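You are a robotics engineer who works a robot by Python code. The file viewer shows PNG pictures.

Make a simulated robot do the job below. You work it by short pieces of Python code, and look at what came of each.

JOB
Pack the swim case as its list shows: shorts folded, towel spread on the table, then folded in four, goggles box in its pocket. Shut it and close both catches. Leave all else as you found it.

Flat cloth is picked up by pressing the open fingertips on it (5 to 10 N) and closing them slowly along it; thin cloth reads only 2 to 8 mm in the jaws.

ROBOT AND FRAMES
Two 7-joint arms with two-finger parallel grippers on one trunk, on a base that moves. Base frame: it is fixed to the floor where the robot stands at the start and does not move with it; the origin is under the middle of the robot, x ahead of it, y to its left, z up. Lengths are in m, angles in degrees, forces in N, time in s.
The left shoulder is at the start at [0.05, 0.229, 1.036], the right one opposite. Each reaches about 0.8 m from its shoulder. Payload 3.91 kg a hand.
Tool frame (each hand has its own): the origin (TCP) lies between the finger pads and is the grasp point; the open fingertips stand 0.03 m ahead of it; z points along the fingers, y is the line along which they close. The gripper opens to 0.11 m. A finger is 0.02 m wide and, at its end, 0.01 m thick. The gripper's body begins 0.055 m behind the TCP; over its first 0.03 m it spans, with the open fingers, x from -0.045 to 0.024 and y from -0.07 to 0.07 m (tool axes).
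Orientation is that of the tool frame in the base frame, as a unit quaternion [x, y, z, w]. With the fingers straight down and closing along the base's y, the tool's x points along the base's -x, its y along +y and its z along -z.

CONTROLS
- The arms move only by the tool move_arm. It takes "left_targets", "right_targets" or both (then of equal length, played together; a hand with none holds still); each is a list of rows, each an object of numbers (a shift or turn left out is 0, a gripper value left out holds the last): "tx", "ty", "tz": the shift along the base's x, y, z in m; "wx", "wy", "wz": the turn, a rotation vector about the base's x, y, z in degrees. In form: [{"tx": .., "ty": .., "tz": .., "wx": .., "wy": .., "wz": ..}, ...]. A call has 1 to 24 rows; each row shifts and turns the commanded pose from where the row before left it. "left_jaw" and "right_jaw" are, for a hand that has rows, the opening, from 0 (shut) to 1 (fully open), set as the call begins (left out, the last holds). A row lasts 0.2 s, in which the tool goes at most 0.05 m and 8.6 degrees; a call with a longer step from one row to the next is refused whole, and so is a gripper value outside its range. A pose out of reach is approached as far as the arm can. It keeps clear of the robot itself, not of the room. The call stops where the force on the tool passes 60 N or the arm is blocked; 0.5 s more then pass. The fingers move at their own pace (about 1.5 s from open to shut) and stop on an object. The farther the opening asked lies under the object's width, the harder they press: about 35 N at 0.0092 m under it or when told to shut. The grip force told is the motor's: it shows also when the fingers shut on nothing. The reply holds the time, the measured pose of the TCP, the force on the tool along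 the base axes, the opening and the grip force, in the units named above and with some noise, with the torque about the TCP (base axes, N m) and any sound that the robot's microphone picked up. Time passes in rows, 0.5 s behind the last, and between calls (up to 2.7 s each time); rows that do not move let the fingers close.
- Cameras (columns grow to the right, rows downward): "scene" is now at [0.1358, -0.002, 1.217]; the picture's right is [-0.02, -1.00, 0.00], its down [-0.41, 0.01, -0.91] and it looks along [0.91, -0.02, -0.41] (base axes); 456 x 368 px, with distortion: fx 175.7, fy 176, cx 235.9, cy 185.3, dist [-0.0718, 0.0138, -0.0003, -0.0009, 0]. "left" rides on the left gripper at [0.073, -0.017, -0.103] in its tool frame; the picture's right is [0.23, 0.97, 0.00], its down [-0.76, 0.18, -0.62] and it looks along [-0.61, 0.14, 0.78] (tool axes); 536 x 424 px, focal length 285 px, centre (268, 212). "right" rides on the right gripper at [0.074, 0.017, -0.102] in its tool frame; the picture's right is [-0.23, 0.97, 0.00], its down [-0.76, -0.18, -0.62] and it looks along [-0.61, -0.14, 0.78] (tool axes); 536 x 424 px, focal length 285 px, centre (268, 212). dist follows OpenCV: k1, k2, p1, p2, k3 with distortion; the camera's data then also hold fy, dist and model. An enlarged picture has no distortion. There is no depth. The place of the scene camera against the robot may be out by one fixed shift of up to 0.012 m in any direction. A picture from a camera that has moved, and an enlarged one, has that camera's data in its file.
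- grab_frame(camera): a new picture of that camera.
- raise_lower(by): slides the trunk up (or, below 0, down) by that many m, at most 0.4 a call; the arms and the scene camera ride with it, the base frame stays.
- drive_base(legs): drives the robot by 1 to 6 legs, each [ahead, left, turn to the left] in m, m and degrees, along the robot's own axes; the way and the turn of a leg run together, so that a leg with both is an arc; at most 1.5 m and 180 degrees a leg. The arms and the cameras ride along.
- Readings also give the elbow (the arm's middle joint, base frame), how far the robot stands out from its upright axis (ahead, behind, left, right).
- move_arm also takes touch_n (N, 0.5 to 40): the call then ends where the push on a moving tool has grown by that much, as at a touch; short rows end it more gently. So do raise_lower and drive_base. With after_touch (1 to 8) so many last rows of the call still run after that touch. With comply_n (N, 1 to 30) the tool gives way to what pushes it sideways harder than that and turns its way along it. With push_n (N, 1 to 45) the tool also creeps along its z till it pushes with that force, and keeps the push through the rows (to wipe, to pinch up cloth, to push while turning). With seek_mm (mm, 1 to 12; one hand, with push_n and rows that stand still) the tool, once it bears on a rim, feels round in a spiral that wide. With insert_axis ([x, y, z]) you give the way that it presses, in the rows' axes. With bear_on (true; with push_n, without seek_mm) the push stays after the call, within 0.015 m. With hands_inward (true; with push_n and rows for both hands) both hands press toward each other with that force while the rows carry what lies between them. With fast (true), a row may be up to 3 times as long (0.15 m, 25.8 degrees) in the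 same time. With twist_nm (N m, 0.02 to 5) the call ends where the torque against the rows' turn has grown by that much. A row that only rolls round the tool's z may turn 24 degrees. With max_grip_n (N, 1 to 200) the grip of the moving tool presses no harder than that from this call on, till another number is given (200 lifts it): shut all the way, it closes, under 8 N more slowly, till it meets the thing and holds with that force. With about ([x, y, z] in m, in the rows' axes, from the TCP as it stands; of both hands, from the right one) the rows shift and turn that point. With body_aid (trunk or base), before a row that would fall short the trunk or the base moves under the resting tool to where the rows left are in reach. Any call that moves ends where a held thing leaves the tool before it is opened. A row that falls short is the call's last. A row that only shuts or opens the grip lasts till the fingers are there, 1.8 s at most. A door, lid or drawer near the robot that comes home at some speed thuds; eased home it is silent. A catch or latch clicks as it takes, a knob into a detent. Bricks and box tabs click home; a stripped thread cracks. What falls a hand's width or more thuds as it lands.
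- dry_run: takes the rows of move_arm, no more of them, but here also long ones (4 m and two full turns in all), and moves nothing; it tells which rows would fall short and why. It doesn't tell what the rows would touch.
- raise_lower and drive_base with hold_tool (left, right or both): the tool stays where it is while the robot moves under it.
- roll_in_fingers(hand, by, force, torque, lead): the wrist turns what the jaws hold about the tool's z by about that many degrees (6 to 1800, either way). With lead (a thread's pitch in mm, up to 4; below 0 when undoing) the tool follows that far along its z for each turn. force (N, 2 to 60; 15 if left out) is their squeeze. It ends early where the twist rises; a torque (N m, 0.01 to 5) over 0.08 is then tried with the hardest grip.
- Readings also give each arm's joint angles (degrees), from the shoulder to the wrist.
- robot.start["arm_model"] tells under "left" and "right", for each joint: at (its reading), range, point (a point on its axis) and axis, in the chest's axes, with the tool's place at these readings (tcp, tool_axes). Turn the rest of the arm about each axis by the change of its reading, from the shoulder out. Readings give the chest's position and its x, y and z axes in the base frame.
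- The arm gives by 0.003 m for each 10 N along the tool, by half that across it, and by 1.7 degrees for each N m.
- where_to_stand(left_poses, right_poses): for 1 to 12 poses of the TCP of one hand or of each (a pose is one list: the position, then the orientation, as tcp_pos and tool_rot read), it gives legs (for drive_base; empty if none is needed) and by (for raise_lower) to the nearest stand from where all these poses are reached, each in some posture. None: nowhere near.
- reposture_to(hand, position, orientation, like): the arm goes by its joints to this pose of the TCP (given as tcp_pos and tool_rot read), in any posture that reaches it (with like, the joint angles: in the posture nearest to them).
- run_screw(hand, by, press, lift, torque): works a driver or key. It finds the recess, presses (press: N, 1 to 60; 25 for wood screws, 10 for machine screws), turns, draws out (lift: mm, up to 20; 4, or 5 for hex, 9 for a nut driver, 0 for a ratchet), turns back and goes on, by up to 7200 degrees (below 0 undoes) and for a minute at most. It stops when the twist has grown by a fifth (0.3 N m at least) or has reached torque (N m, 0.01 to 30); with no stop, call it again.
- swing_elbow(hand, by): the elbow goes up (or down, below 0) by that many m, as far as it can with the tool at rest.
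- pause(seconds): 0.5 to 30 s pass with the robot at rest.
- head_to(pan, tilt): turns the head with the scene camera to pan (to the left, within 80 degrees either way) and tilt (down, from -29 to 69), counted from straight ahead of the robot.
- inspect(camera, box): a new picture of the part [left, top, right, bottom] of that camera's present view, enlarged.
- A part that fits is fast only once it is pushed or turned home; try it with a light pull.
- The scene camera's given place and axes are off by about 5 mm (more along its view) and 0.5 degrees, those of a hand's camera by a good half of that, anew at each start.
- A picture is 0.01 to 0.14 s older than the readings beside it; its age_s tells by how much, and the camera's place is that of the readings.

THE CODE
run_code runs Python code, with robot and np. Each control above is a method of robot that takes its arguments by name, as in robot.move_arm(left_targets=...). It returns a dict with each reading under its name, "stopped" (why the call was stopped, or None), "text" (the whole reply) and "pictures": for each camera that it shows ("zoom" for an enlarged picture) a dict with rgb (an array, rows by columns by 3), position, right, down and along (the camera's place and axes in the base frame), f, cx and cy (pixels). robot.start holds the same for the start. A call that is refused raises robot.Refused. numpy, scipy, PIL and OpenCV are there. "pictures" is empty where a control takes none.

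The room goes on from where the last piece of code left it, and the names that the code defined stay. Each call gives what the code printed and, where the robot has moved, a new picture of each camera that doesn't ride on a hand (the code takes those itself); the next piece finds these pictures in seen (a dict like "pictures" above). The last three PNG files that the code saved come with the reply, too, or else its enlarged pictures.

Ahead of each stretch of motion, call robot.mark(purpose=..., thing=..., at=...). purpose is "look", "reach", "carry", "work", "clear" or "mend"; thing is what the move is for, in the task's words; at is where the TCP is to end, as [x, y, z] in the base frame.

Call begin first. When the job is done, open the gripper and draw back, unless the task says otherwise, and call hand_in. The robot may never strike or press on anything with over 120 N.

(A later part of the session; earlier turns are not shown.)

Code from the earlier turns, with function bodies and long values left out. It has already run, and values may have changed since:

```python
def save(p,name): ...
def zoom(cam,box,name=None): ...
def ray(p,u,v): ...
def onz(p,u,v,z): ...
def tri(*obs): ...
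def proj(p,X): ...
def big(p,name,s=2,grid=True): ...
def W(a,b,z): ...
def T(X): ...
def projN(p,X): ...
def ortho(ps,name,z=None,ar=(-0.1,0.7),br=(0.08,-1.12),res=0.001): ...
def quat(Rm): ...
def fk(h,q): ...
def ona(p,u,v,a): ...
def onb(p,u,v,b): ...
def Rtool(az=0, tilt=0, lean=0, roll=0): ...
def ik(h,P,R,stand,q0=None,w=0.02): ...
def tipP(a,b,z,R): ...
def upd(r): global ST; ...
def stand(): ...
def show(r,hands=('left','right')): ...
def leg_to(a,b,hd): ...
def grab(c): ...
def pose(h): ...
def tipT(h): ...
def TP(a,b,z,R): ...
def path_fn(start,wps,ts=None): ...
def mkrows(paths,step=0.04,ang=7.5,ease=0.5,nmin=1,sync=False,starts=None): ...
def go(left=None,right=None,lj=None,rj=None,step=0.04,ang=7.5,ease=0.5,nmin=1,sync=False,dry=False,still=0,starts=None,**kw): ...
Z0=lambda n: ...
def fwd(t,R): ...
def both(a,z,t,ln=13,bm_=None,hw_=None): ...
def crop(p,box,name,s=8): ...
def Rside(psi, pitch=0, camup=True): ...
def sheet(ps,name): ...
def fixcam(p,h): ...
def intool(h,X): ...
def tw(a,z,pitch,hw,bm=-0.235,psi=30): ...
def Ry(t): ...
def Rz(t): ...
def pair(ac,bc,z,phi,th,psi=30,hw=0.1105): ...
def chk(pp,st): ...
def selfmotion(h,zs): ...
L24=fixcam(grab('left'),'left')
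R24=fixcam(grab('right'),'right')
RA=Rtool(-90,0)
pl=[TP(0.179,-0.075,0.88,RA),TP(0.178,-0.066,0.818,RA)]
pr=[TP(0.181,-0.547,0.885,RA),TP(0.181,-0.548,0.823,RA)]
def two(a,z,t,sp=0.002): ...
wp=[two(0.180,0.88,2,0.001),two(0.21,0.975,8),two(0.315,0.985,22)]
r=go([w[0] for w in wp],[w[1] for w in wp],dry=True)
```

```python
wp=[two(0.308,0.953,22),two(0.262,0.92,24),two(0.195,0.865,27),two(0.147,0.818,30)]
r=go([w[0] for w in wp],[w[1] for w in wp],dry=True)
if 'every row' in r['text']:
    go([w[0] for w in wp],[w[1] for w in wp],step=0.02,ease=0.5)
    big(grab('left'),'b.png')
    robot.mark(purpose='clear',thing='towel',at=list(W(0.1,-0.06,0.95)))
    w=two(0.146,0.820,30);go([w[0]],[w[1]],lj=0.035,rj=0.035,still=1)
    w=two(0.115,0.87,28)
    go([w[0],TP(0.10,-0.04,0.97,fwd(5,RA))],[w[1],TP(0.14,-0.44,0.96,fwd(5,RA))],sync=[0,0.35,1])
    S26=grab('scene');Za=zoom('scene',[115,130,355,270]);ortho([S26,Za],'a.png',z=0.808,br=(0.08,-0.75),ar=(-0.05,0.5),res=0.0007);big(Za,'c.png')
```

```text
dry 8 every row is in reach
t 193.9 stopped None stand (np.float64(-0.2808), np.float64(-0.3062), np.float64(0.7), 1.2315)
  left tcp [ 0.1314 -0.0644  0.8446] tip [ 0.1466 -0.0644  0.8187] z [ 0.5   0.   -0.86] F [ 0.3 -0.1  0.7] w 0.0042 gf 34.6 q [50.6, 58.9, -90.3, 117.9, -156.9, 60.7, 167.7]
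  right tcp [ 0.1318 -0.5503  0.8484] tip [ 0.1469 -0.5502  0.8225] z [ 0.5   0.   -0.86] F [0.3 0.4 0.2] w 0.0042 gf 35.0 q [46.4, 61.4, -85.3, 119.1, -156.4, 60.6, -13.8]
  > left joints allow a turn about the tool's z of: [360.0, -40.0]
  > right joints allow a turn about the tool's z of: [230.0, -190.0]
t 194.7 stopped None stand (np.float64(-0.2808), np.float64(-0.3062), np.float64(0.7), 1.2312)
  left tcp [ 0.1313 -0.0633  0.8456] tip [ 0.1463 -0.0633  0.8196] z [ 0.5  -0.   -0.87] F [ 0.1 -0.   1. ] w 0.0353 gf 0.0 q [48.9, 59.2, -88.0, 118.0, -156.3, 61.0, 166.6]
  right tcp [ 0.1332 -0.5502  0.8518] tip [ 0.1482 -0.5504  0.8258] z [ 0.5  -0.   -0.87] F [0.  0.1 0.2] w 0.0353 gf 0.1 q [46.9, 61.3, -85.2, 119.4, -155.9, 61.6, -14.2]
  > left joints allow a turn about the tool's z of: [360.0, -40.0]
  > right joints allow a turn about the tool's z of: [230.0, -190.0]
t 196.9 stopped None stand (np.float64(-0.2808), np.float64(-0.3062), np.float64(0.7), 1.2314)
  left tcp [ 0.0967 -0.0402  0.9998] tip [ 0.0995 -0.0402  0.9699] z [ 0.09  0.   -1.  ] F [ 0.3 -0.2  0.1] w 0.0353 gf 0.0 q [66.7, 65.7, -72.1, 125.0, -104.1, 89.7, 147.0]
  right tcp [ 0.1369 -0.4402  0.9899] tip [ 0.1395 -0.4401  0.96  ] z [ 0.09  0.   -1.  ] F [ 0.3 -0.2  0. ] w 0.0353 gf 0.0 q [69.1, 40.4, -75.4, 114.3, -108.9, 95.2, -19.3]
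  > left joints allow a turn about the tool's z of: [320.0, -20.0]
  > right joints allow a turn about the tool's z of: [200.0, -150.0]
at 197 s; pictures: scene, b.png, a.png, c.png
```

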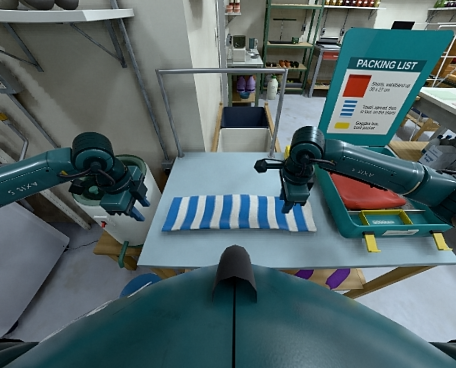

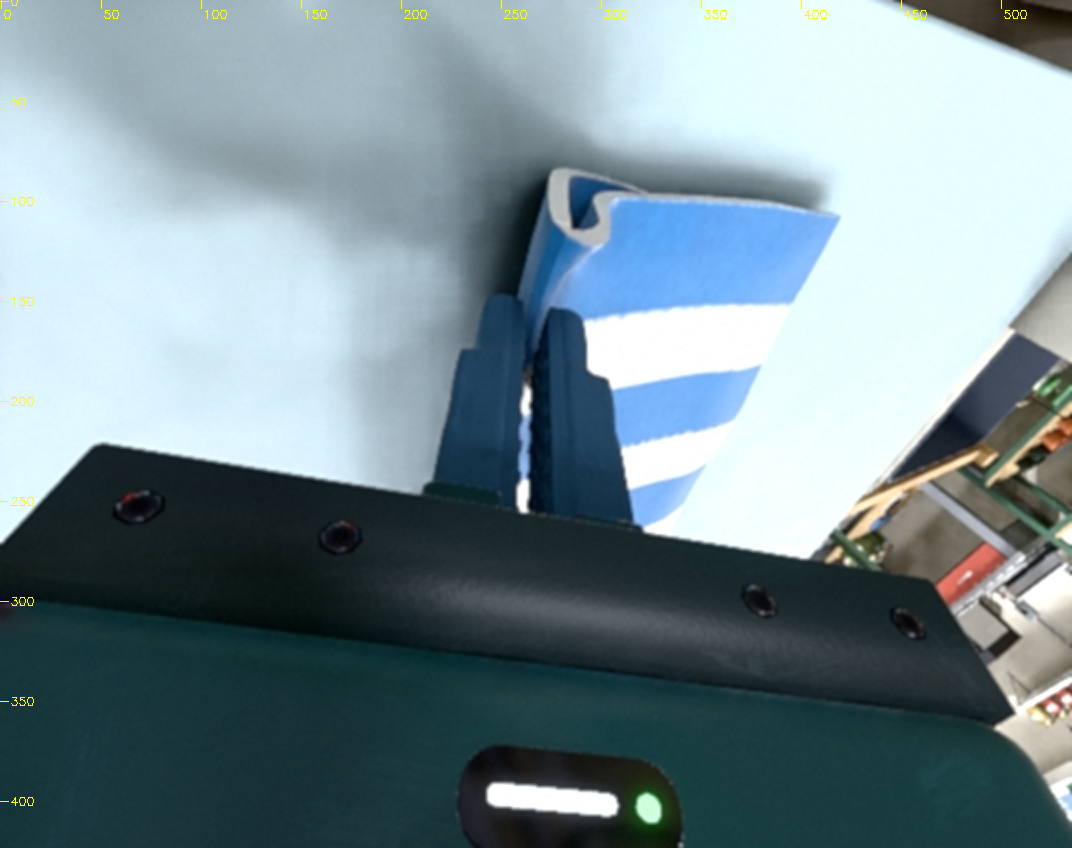

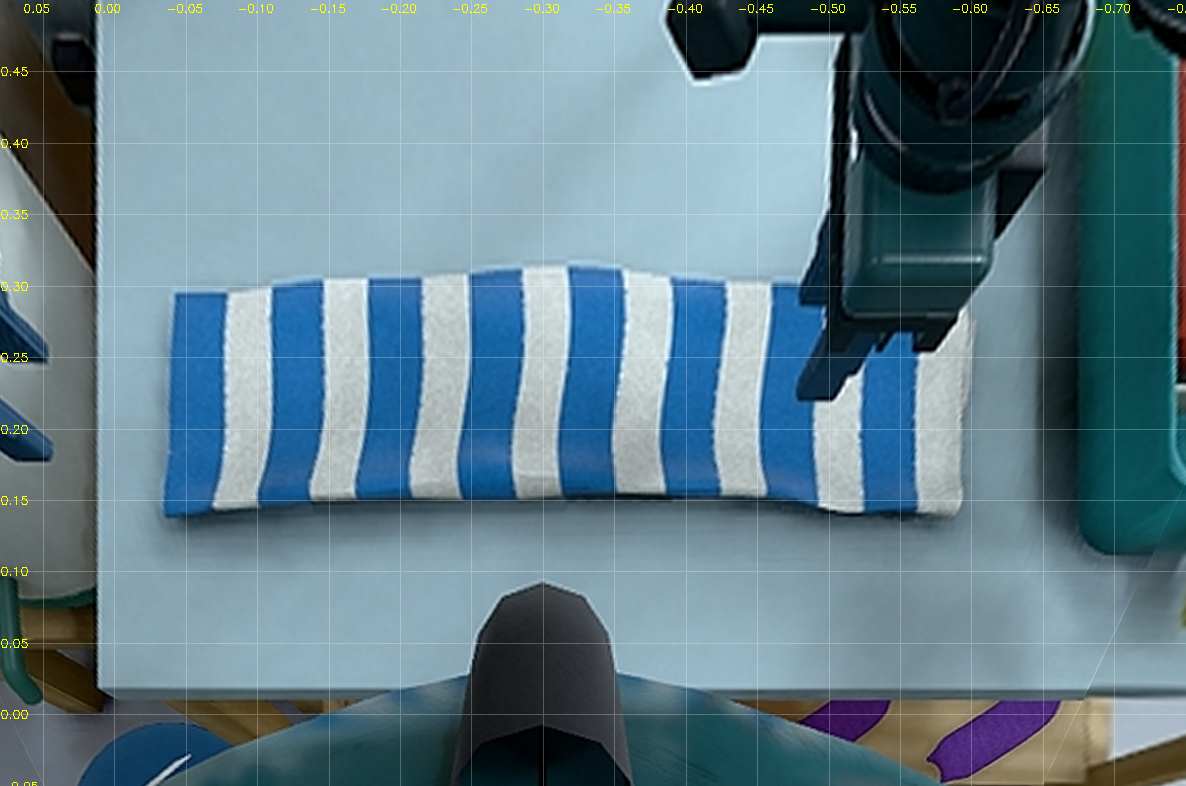

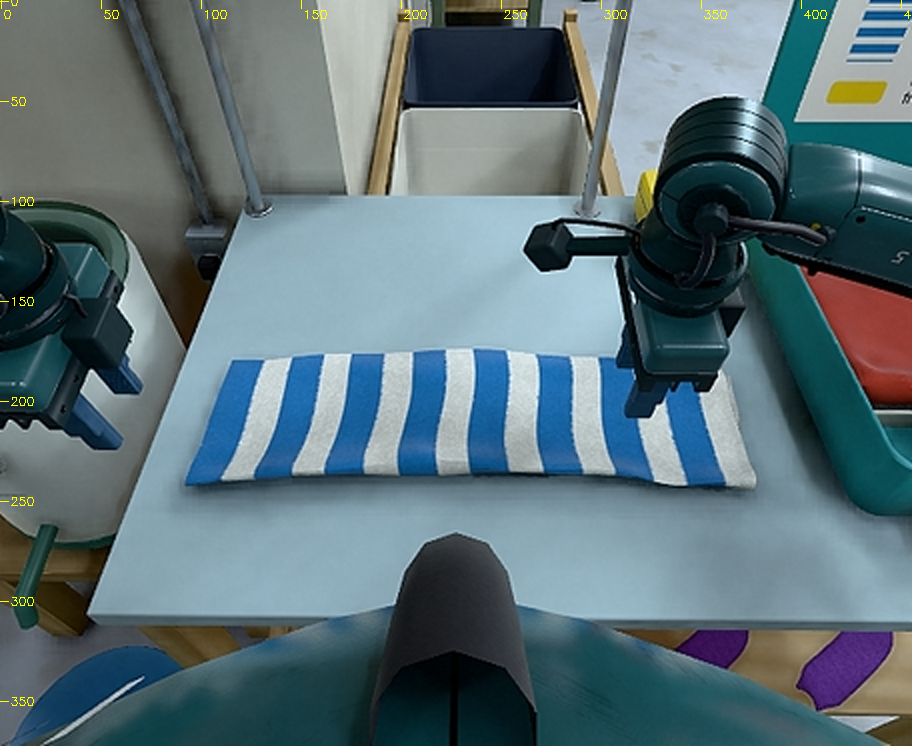

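```python
RB=Rtool(0,0)
robot.mark(purpose='reach',thing='towel, middle of the strip',at=list(tipP(0.224,-0.307,0.808,RB)))
pr=[TP(0.224,-0.307,0.90,RB)]
r=go(None,pr,dry=True)
if 'every row' in r['text']:
    go(None,pr,rj=0.08,ang=8.4)
    R27=fixcam(grab('right'),'right');ortho([R27],'a.png',z=0.812,br=(-0.0,-0.62),ar=(0.1,0.36),res=0.0005)
```

```text
dry 15 every row is in reach
t 200.2 stopped None stand (np.float64(-0.2808), np.float64(-0.3062), np.float64(0.7), 1.2314)
  right tcp [ 0.2237 -0.3066  0.9301] tip [ 0.2237 -0.3067  0.9001] z [ 0. -0. -1.] F [ 0.2  0.4 -0.4] w 0.0805 gf 0.0 q [74.5, 9.6, -87.2, 71.6, -104.7, 85.4, -117.2]
  > right joints allow a turn about the tool's z of: [310.0, -50.0]
at 200 s; pictures: scene, a.png
```

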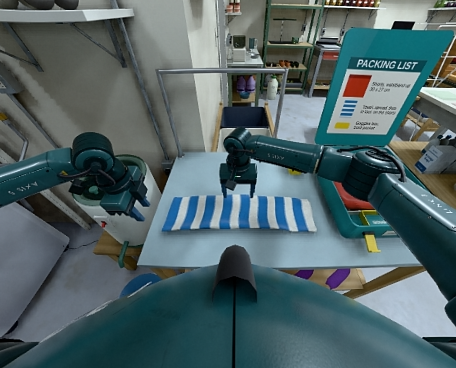

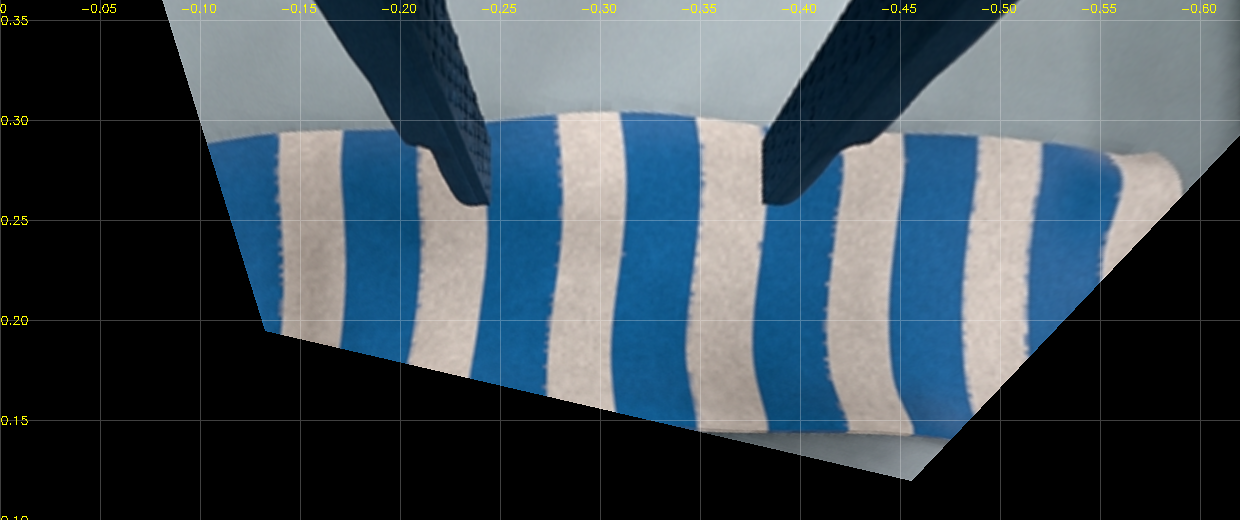

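```python
Zk=zoom('scene',[280,180,330,240]);big(Zk,'c.png')
go(None,[TP(0.224,-0.309,0.826,RB)],step=0.03)
go(None,[TP(0.224,-0.309,0.798,RB)],step=0.004,ease=0,touch_n=3)
robot.mark(purpose='work',thing='towel, second fold',at=list(tipP(0.224,-0.309,1.16,RB)))
show(robot.move_arm(right_targets=Z0(4),push_n=8),['right'])
show(robot.move_arm(right_targets=Z0(7),right_jaw=0,push_n=8),['right'])
Za=zoom('scene',[150,160,330,260]);big(Za,'a.png');big(grab('right'),'b.png')
```

```text
t 201.4 stopped None stand (np.float64(-0.2808), np.float64(-0.3062), np.float64(0.7), 1.2314)
  right tcp [ 0.2246 -0.3093  0.8551] tip [ 0.2246 -0.3093  0.8251] z [ 0.  0. -1.] F [ 0.   0.1 -0.1] w 0.0805 gf 0.0 q [68.2, 7.3, -90.8, 64.0, -108.2, 77.5, -120.6]
  > right joints allow a turn about the tool's z of: [310.0, -50.0]
t 203.1 stopped stopped in row 6 (right hand): the force on the tool changed by as much as was asked; the commanded pose now lies on the row's line, as far along as the tool got stand (np.float64(-0.2808), np.float64(-0.3062), np.float64(0.7), 1.2314)
  right tcp [ 0.2243 -0.309   0.8416] tip [ 0.2243 -0.309   0.8116] z [ 0. -0. -1.] F [ 0.1 -0.4  2. ] w 0.0805 gf 0.0 q [67.0, 6.6, -91.4, 62.2, -108.8, 76.0, -121.3]
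  > right joints allow a turn about the tool's z of: [310.0, -50.0]
  > stopped in row 6 (right hand): the force on the tool changed by as much as was asked; the commanded pose now lies on the row's line, as far along as the tool got
t 204.2 stopped None stand (np.float64(-0.2808), np.float64(-0.3062), np.float64(0.7), 1.2315)
  right tcp [ 0.2244 -0.3092  0.8396] tip [ 0.2245 -0.3092  0.8096] z [ 0.  0. -1.] F [-1.5 -1.5  9. ] w 0.0805 gf 0.1 q [66.9, 6.5, -91.5, 61.7, -108.8, 75.7, -121.5]
  > right joints allow a turn about the tool's z of: [310.0, -50.0]
t 207.6 stopped None stand (np.float64(-0.2808), np.float64(-0.3062), np.float64(0.7), 1.2314)
  right tcp [ 0.2243 -0.308   0.8414] tip [ 0.2244 -0.3078  0.8114] z [ 0.01  0.01 -1.  ] F [ 0.1 -0.   8.5] w 0.0095 gf 35.4 q [67.0, 6.7, -91.4, 62.2, -108.7, 75.4, -121.6]
  > right joints allow a turn about the tool's z of: [310.0, -50.0]
at 208 s; pictures: scene, c.png, a.png, b.png
```

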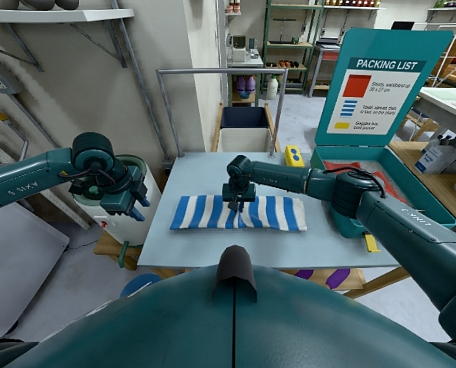

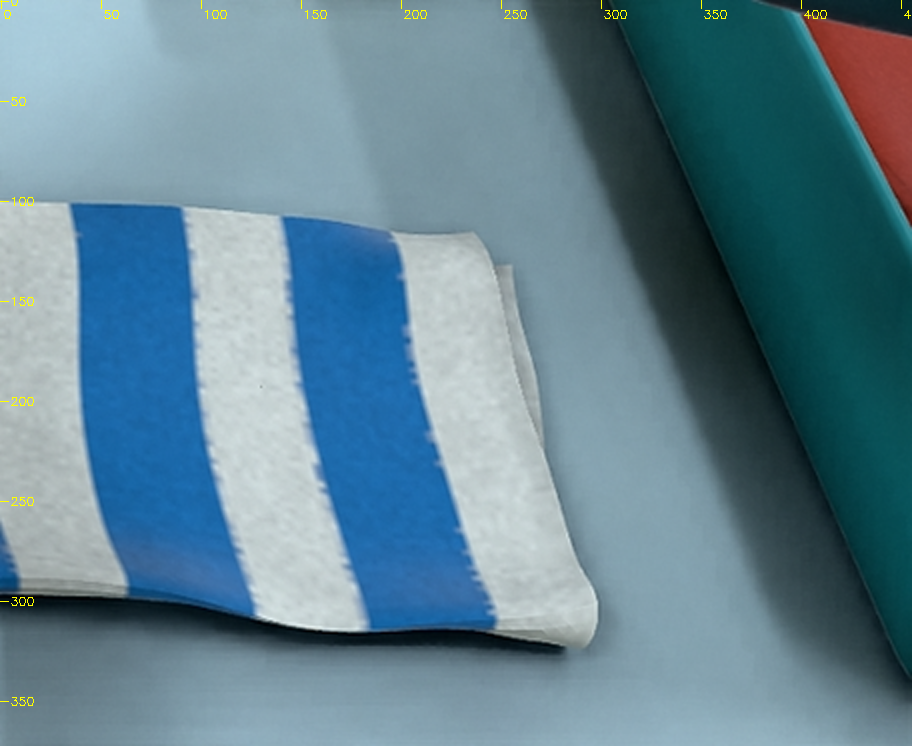

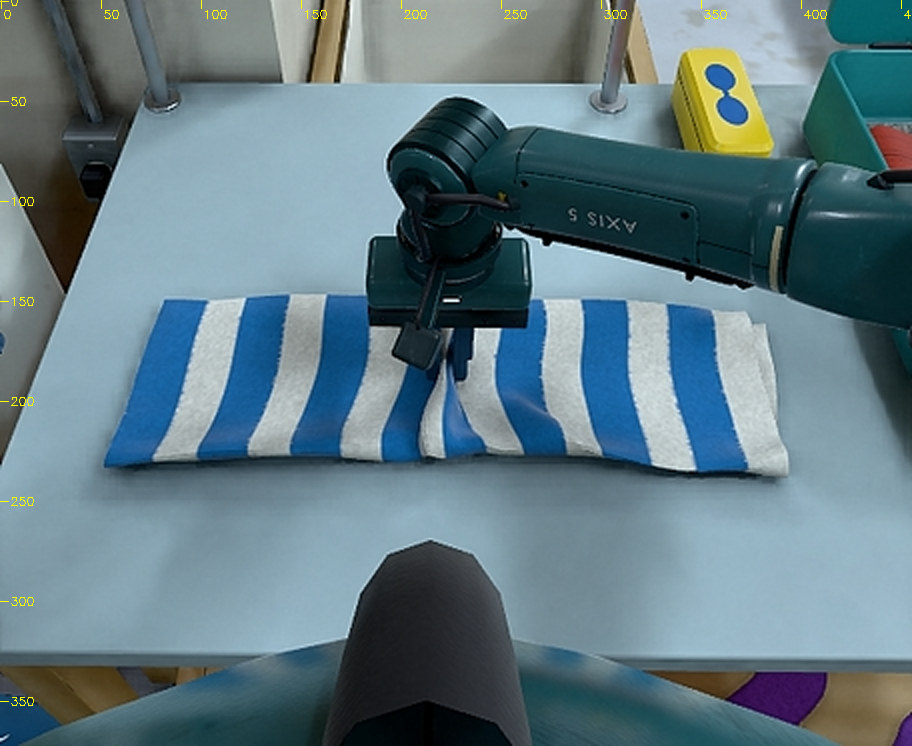

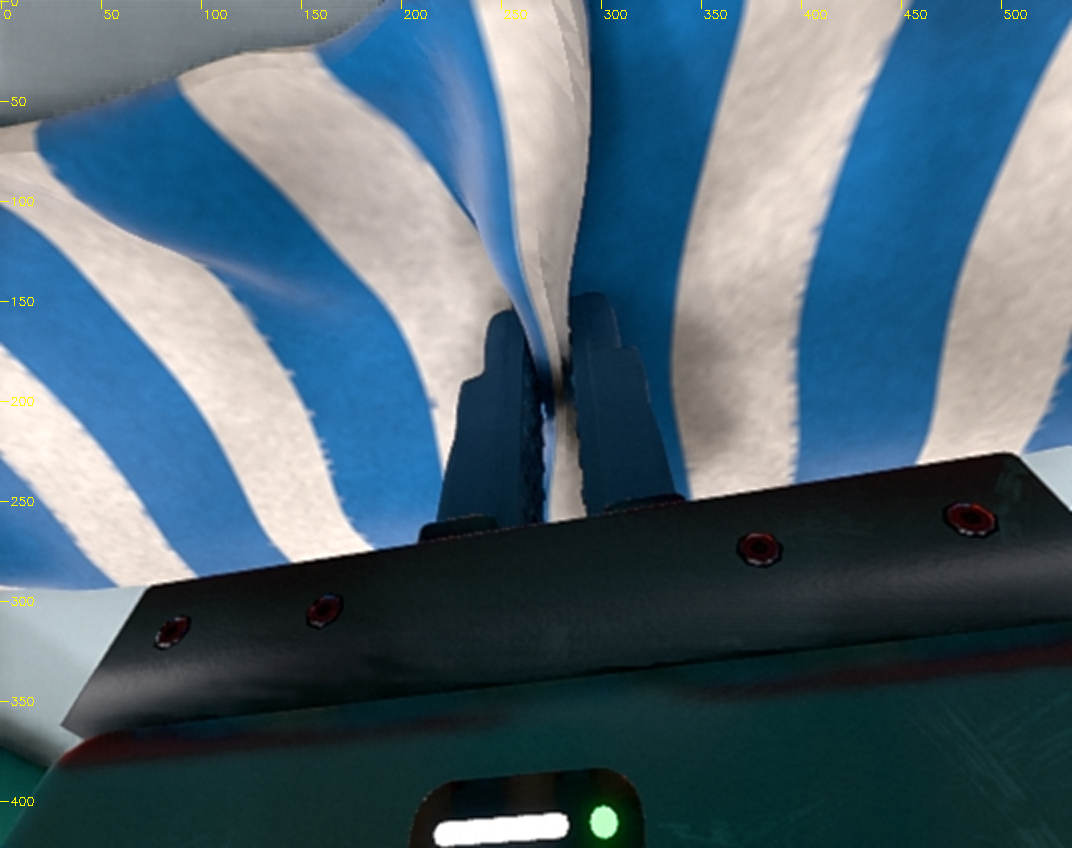

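```python
robot.mark(purpose='carry',thing='towel, onto the shorts',at=list(W(0.26,-0.81,0.89)))
pr=[TP(0.224,-0.309,0.95,RB),TP(0.226,-0.312,1.08,Rtool(-5,0)),TP(0.26,-0.36,1.16,fwd(10,Rtool(-48,0))),TP(0.31,-0.43,1.19,fwd(22,RA))]
r=go(None,pr,dry=True)
if 'every row' in r['text']:
    go(None,pr,rj=0,step=0.03,ang=7,ease=0.4,still=2)
    Za=zoom('scene',[200,60,360,240]);big(Za,'a.png');big(grab('right'),'b.png');big(grab('left'),'c.png')
```

```text
dry 25 every row is in reach
t 215.2 stopped None stand (np.float64(-0.2808), np.float64(-0.3062), np.float64(0.7), 1.2312)
  right tcp [ 0.2989 -0.4314  1.214 ] tip [ 0.31   -0.4311  1.1861] z [ 0.37  0.01 -0.93] F [ 0.1  0.3 -0.6] w 0.0084 gf 33.8 q [101.2, 27.0, -77.5, 79.4, -100.4, 95.7, -38.5]
  > right joints allow a turn about the tool's z of: [220.0, -130.0]
at 216 s; pictures: scene, a.png, b.png, c.png
```

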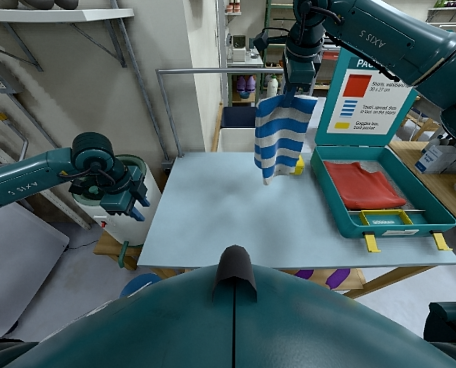

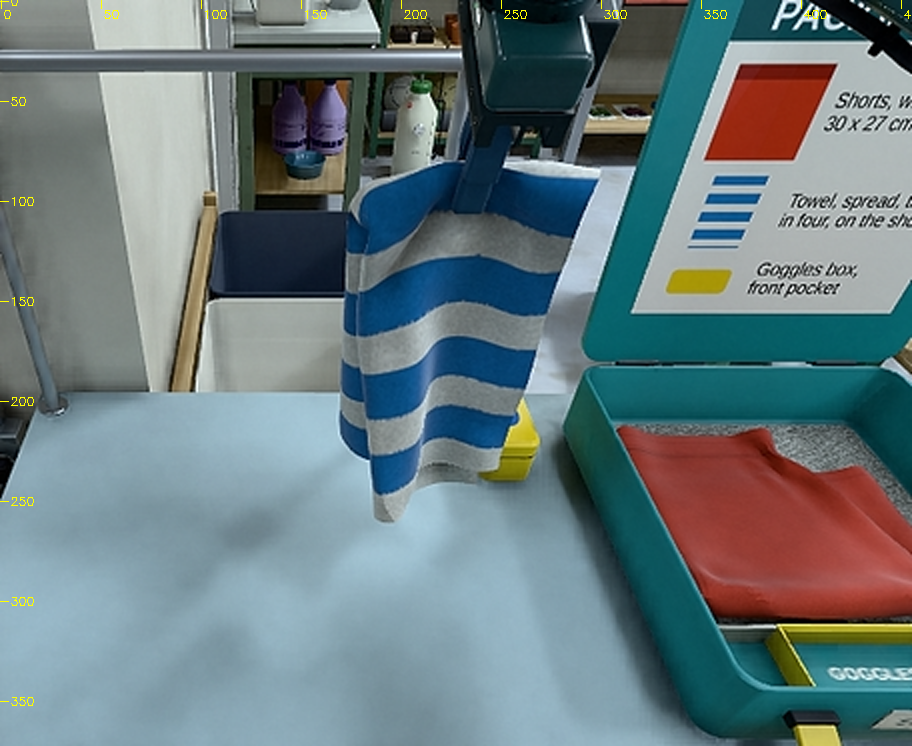

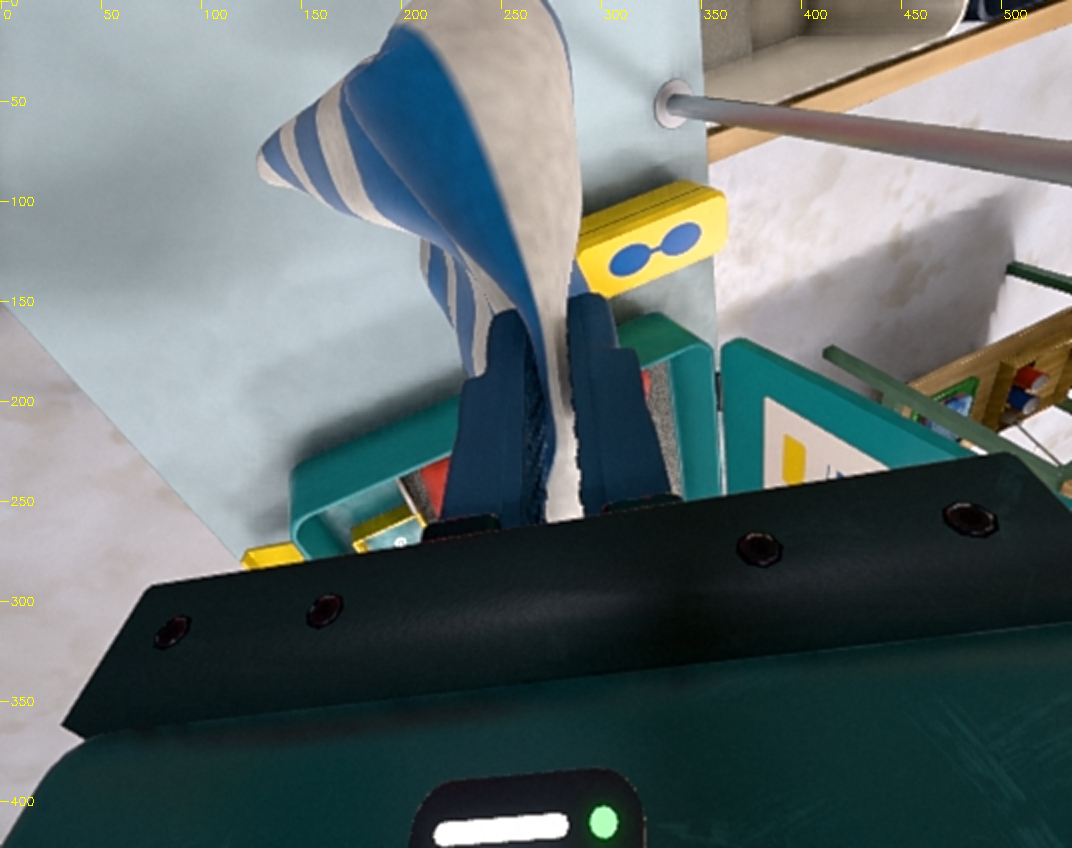

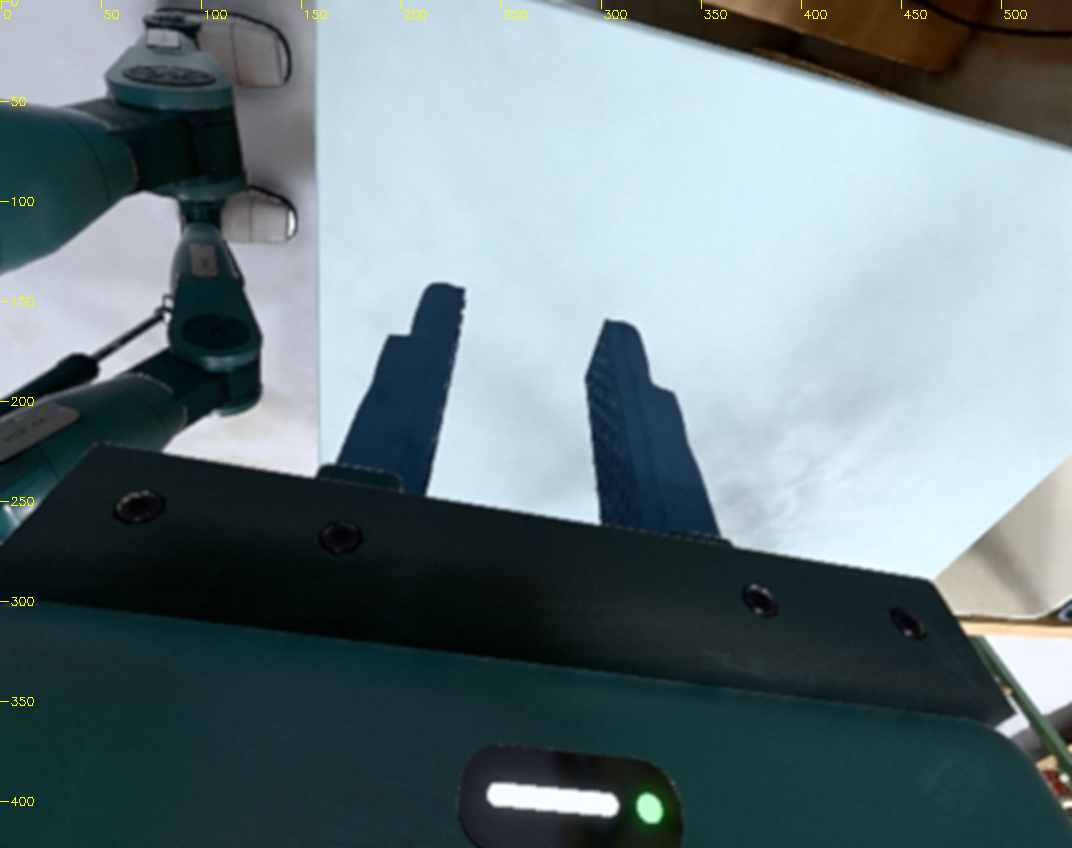

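```python
show(robot.drive_base(legs=[leg_to(-0.274,-0.685,0)]))
pr=[TP(0.43,-0.812,1.165,fwd(40,RA)),TP(0.478,-0.812,1.11,fwd(46,RA))]
r=go(None,pr,dry=True)
if 'every row' in r['text']:
    go(None,pr,step=0.022,ease=0.7,still=2)
    S28=grab('scene');Za=zoom('scene',[210,80,350,240]);big(Za,'a.png');R28=grab('right');big(R28,'b.png');L28=grab('left');big(L28,'c.png')
```

```text
t 220.8 stopped None stand (np.float64(-0.2759), np.float64(-0.6785), np.float64(0.0), 1.2312)
  left tcp [ 0.106  -0.4209  0.9997] tip [ 0.1087 -0.4208  0.9698] z [ 0.09  0.   -1.  ] F [ 0.1  0.1 -0.1] w 0.0353 gf 0.0 q [66.7, 65.7, -72.1, 125.0, -104.1, 89.7, 147.0]
  right tcp [ 0.3038 -0.8141  1.2141] tip [ 0.3149 -0.8141  1.1863] z [ 0.37 -0.   -0.93] F [-0.   0.3 -0.9] w 0.0084 gf 33.2 q [101.2, 26.9, -77.6, 79.6, -100.7, 95.6, -38.2]
dry 6 every row is in reach
t 223.6 stopped None stand (np.float64(-0.276), np.float64(-0.6787), np.float64(0.0), 1.231)
  right tcp [ 0.4561 -0.813   1.1307] tip [ 0.4777 -0.813   1.1099] z [ 0.72  0.   -0.69] F [ 0.2  0.4 -0.4] w 0.0084 gf 33.0 q [90.7, 17.9, -84.6, 57.7, -124.3, 60.5, -42.9]
  > right joints allow a turn about the tool's z of: [230.0, -130.0]
at 225 s; pictures: scene, a.png, b.png, c.png
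```

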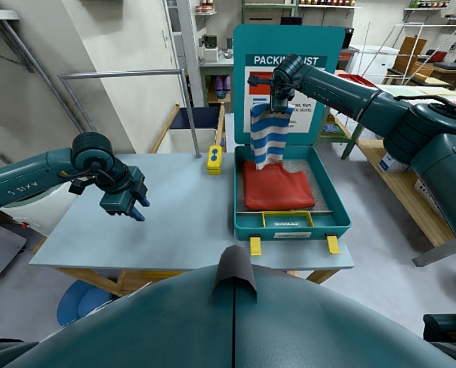

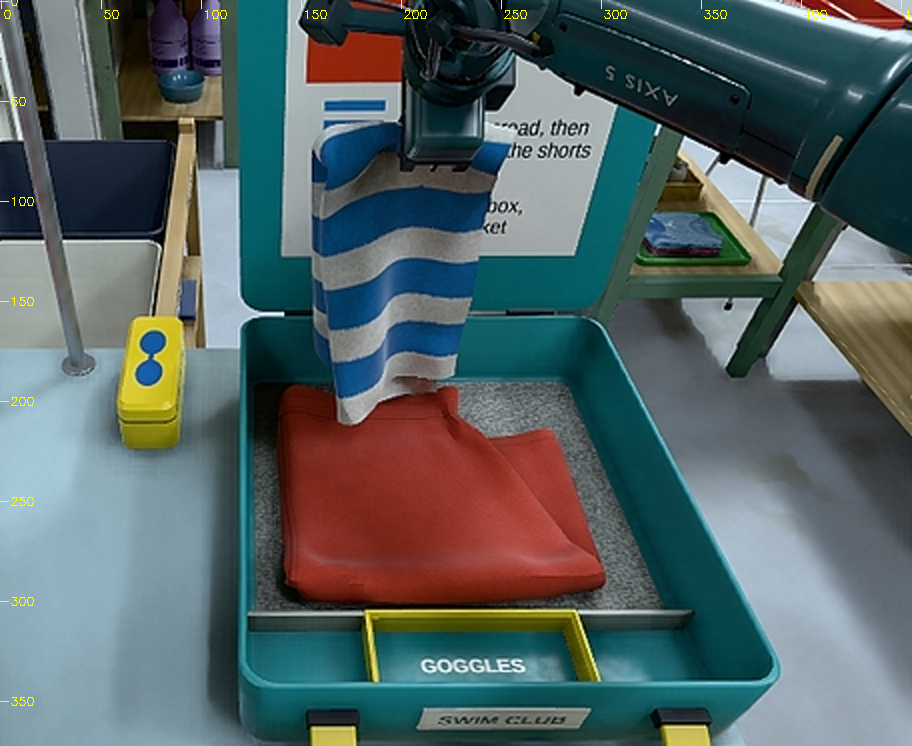

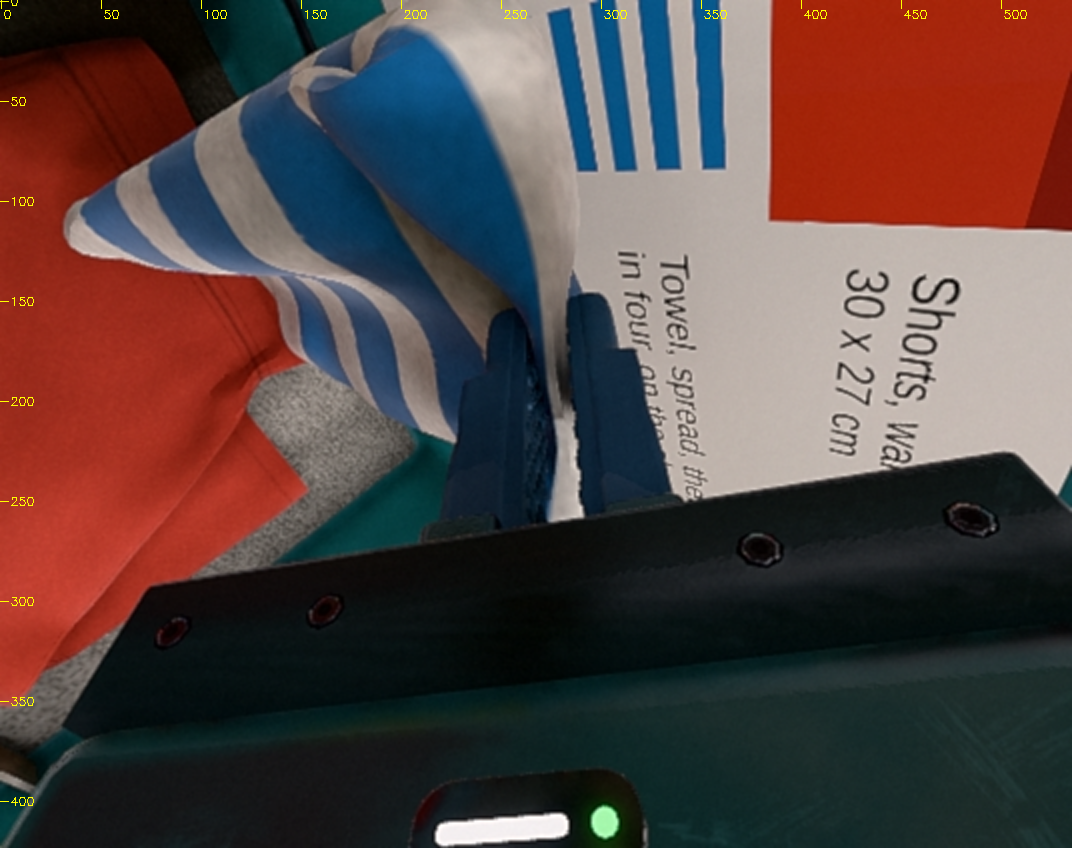

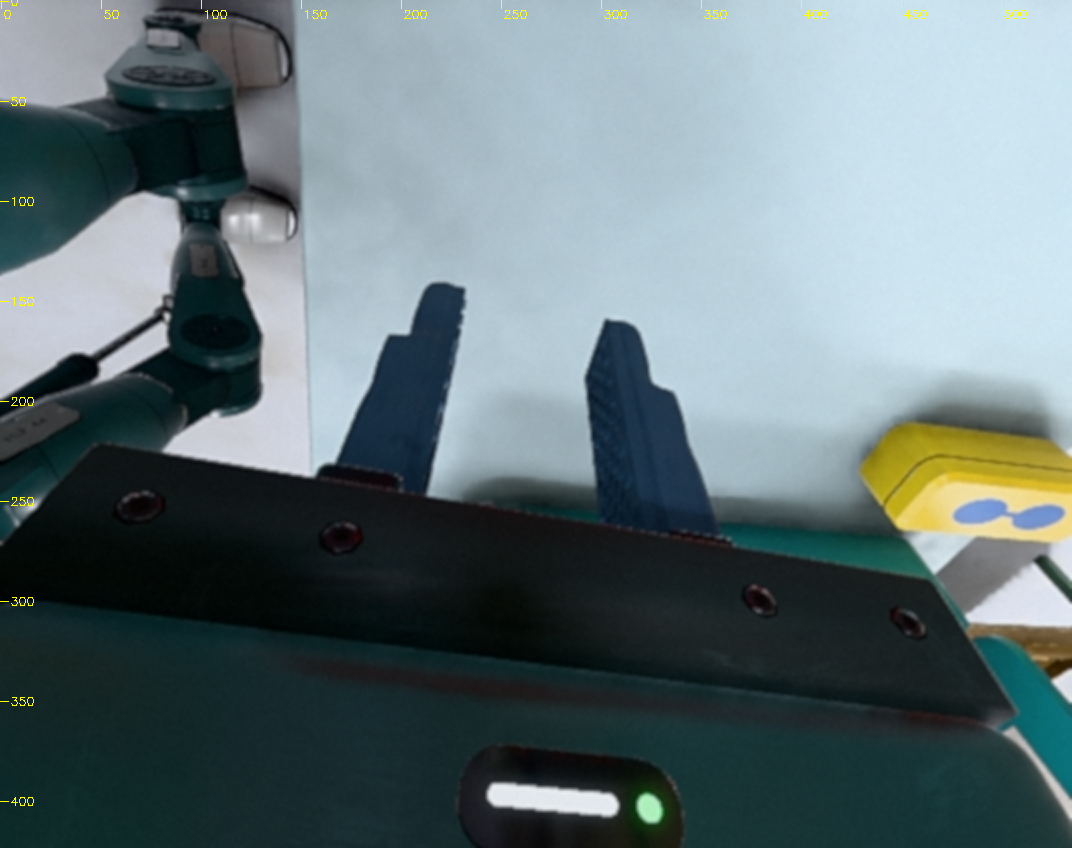

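```python
X,e=tri((Za,175,211),(fixcam(R28,'right'),33,115));print('nose',T(X),e)
pr=[TP(0.476,-0.814,1.085,fwd(46,RA)),TP(0.435,-0.815,1.055,fwd(43,RA)),TP(0.37,-0.816,0.995,fwd(37,RA))]
go(None,pr,step=0.02,ease=0.5)
Za=zoom('scene',[220,100,330,230]);big(Za,'a.png');big(grab('right'),'b.png')
```

```text
nose [ 0.4187 -0.7825  0.8581] [0.0039, 0.0039]
t 230.3 stopped None stand (np.float64(-0.276), np.float64(-0.6787), np.float64(0.0), 1.231)
  right tcp [ 0.3517 -0.8161  1.0193] tip [ 0.3698 -0.816   0.9954] z [ 0.6  0.  -0.8] F [ 0.1  0.2 -0.2] w 0.0084 gf 32.7 q [81.7, 30.3, -88.8, 85.4, -129.4, 66.8, -27.1]
  > right joints allow a turn about the tool's z of: [230.0, -160.0]
at 231 s; pictures: scene, a.png, b.png
```

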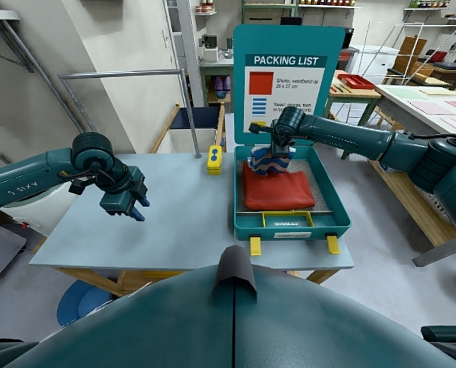

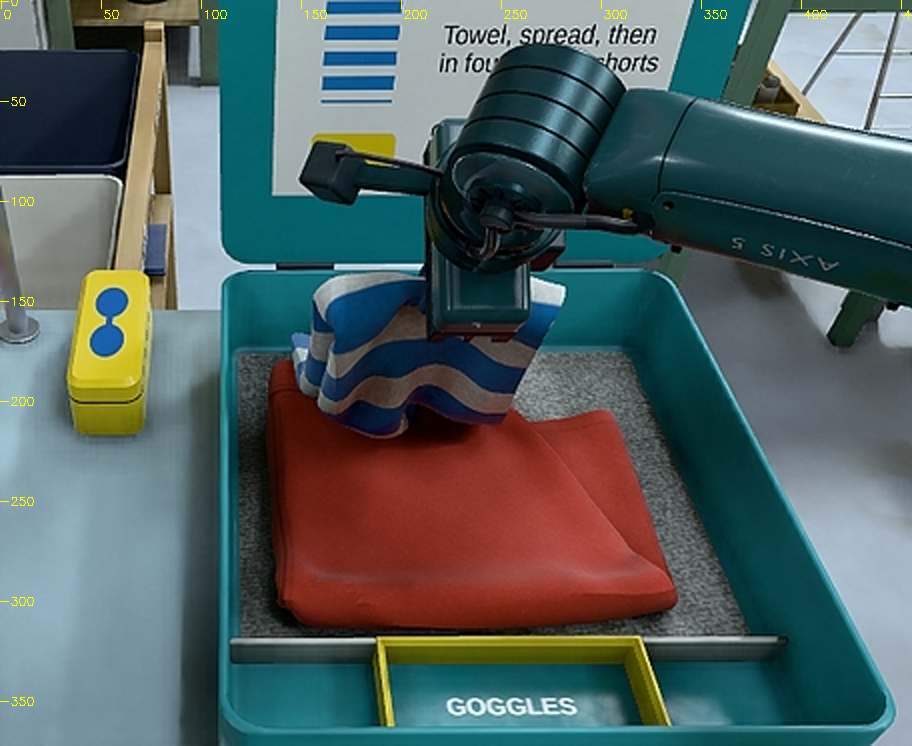

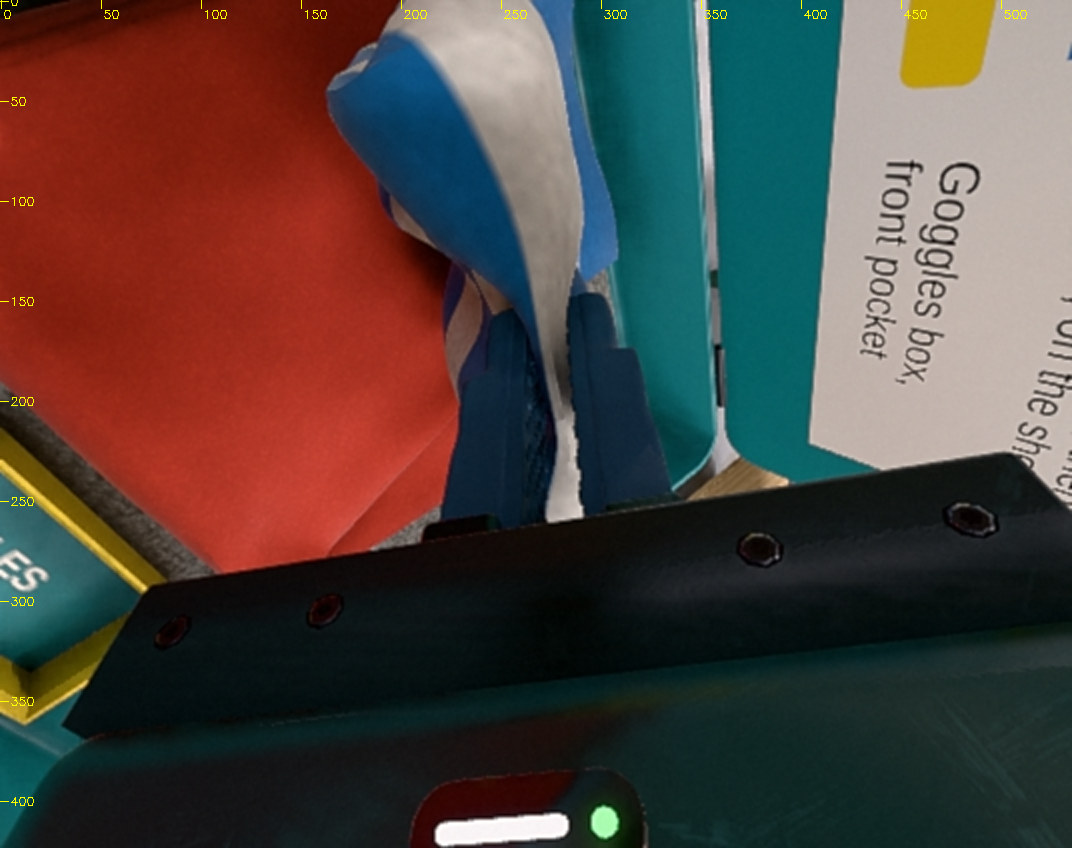

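```python
pr=[TP(0.30,-0.817,0.935,fwd(34,RA)),TP(0.258,-0.817,0.872,fwd(32,RA))]
go(None,pr,step=0.02,ease=0.5)
Za=zoom('scene',[230,120,330,230]);big(Za,'a.png');big(grab('right'),'b.png')
```

```text
t 233.5 stopped None stand (np.float64(-0.276), np.float64(-0.6787), np.float64(0.0), 1.231)
  right tcp [ 0.2425 -0.8166  0.8973] tip [ 0.2583 -0.8167  0.8718] z [ 0.53 -0.   -0.85] F [0.6 0.2 0. ] w 0.0084 gf 33.2 q [68.7, 36.3, -94.9, 101.6, -142.7, 67.5, -11.6]
  > right joints allow a turn about the tool's z of: [210.0, -190.0]
at 234 s; pictures: scene, a.png, b.png
```

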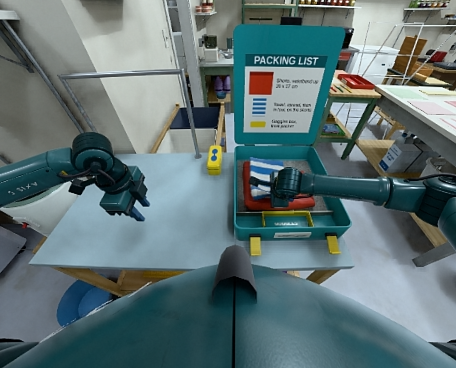

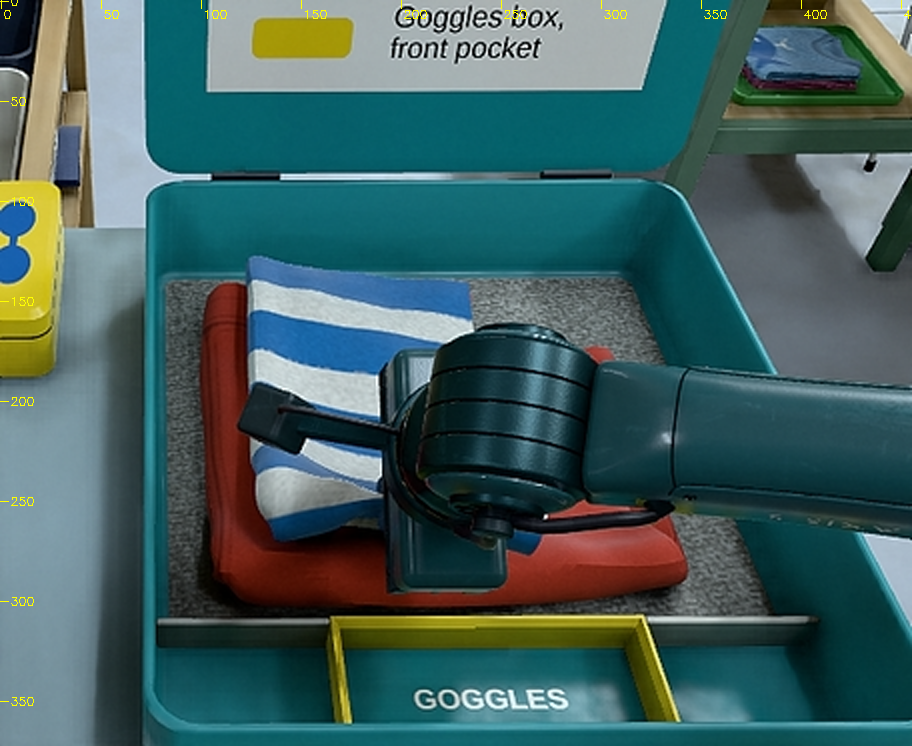

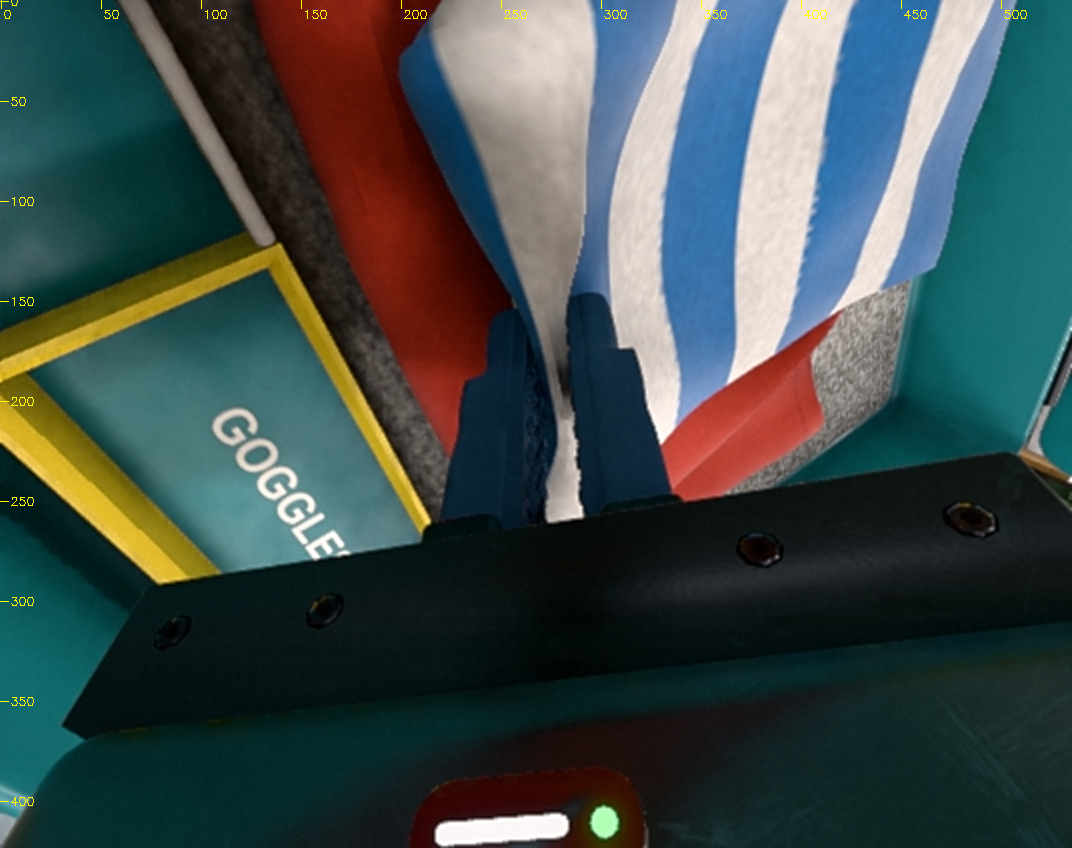

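```python
robot.mark(purpose='clear',thing='towel',at=list(W(0.2,-1.02,1.05)))
go(None,[TP(0.256,-0.817,0.874,fwd(32,RA))],rj=0.045,still=1)
go(None,[TP(0.225,-0.82,0.93,fwd(30,RA)),TP(0.21,-0.88,1.0,fwd(18,RA)),TP(0.21,-1.04,1.03,fwd(10,RA))],step=0.035)
S29=grab('scene');Za=zoom('scene',[230,130,320,220]);big(Za,'a.png');ortho([S29,Za],'b.png',z=0.84,br=(-0.6,-1.15),ar=(0.05,0.62),res=0.0007)
```

```text
t 234.3 stopped None stand (np.float64(-0.276), np.float64(-0.6787), np.float64(0.0), 1.231)
  right tcp [ 0.2402 -0.8168  0.8992] tip [ 0.2562 -0.8168  0.8738] z [ 0.53 -0.   -0.85] F [0.4 0.3 0.2] w 0.0455 gf 0.1 q [68.6, 36.7, -94.9, 102.5, -143.5, 67.8, -11.0]
  > right joints allow a turn about the tool's z of: [210.0, -190.0]
t 237.4 stopped None stand (np.float64(-0.276), np.float64(-0.6787), np.float64(0.0), 1.2322)
  right tcp [ 0.2049 -1.0403  1.0598] tip [ 0.21   -1.0402  1.0302] z [ 0.17  0.   -0.99] F [ 0.3  0.3 -0.1] w 0.0455 gf 0.1 q [84.6, 67.3, -80.6, 101.3, -96.5, 86.5, -56.4]
  > right joints allow a turn about the tool's z of: [230.0, -110.0]
at 237 s; pictures: scene, a.png, b.png
```

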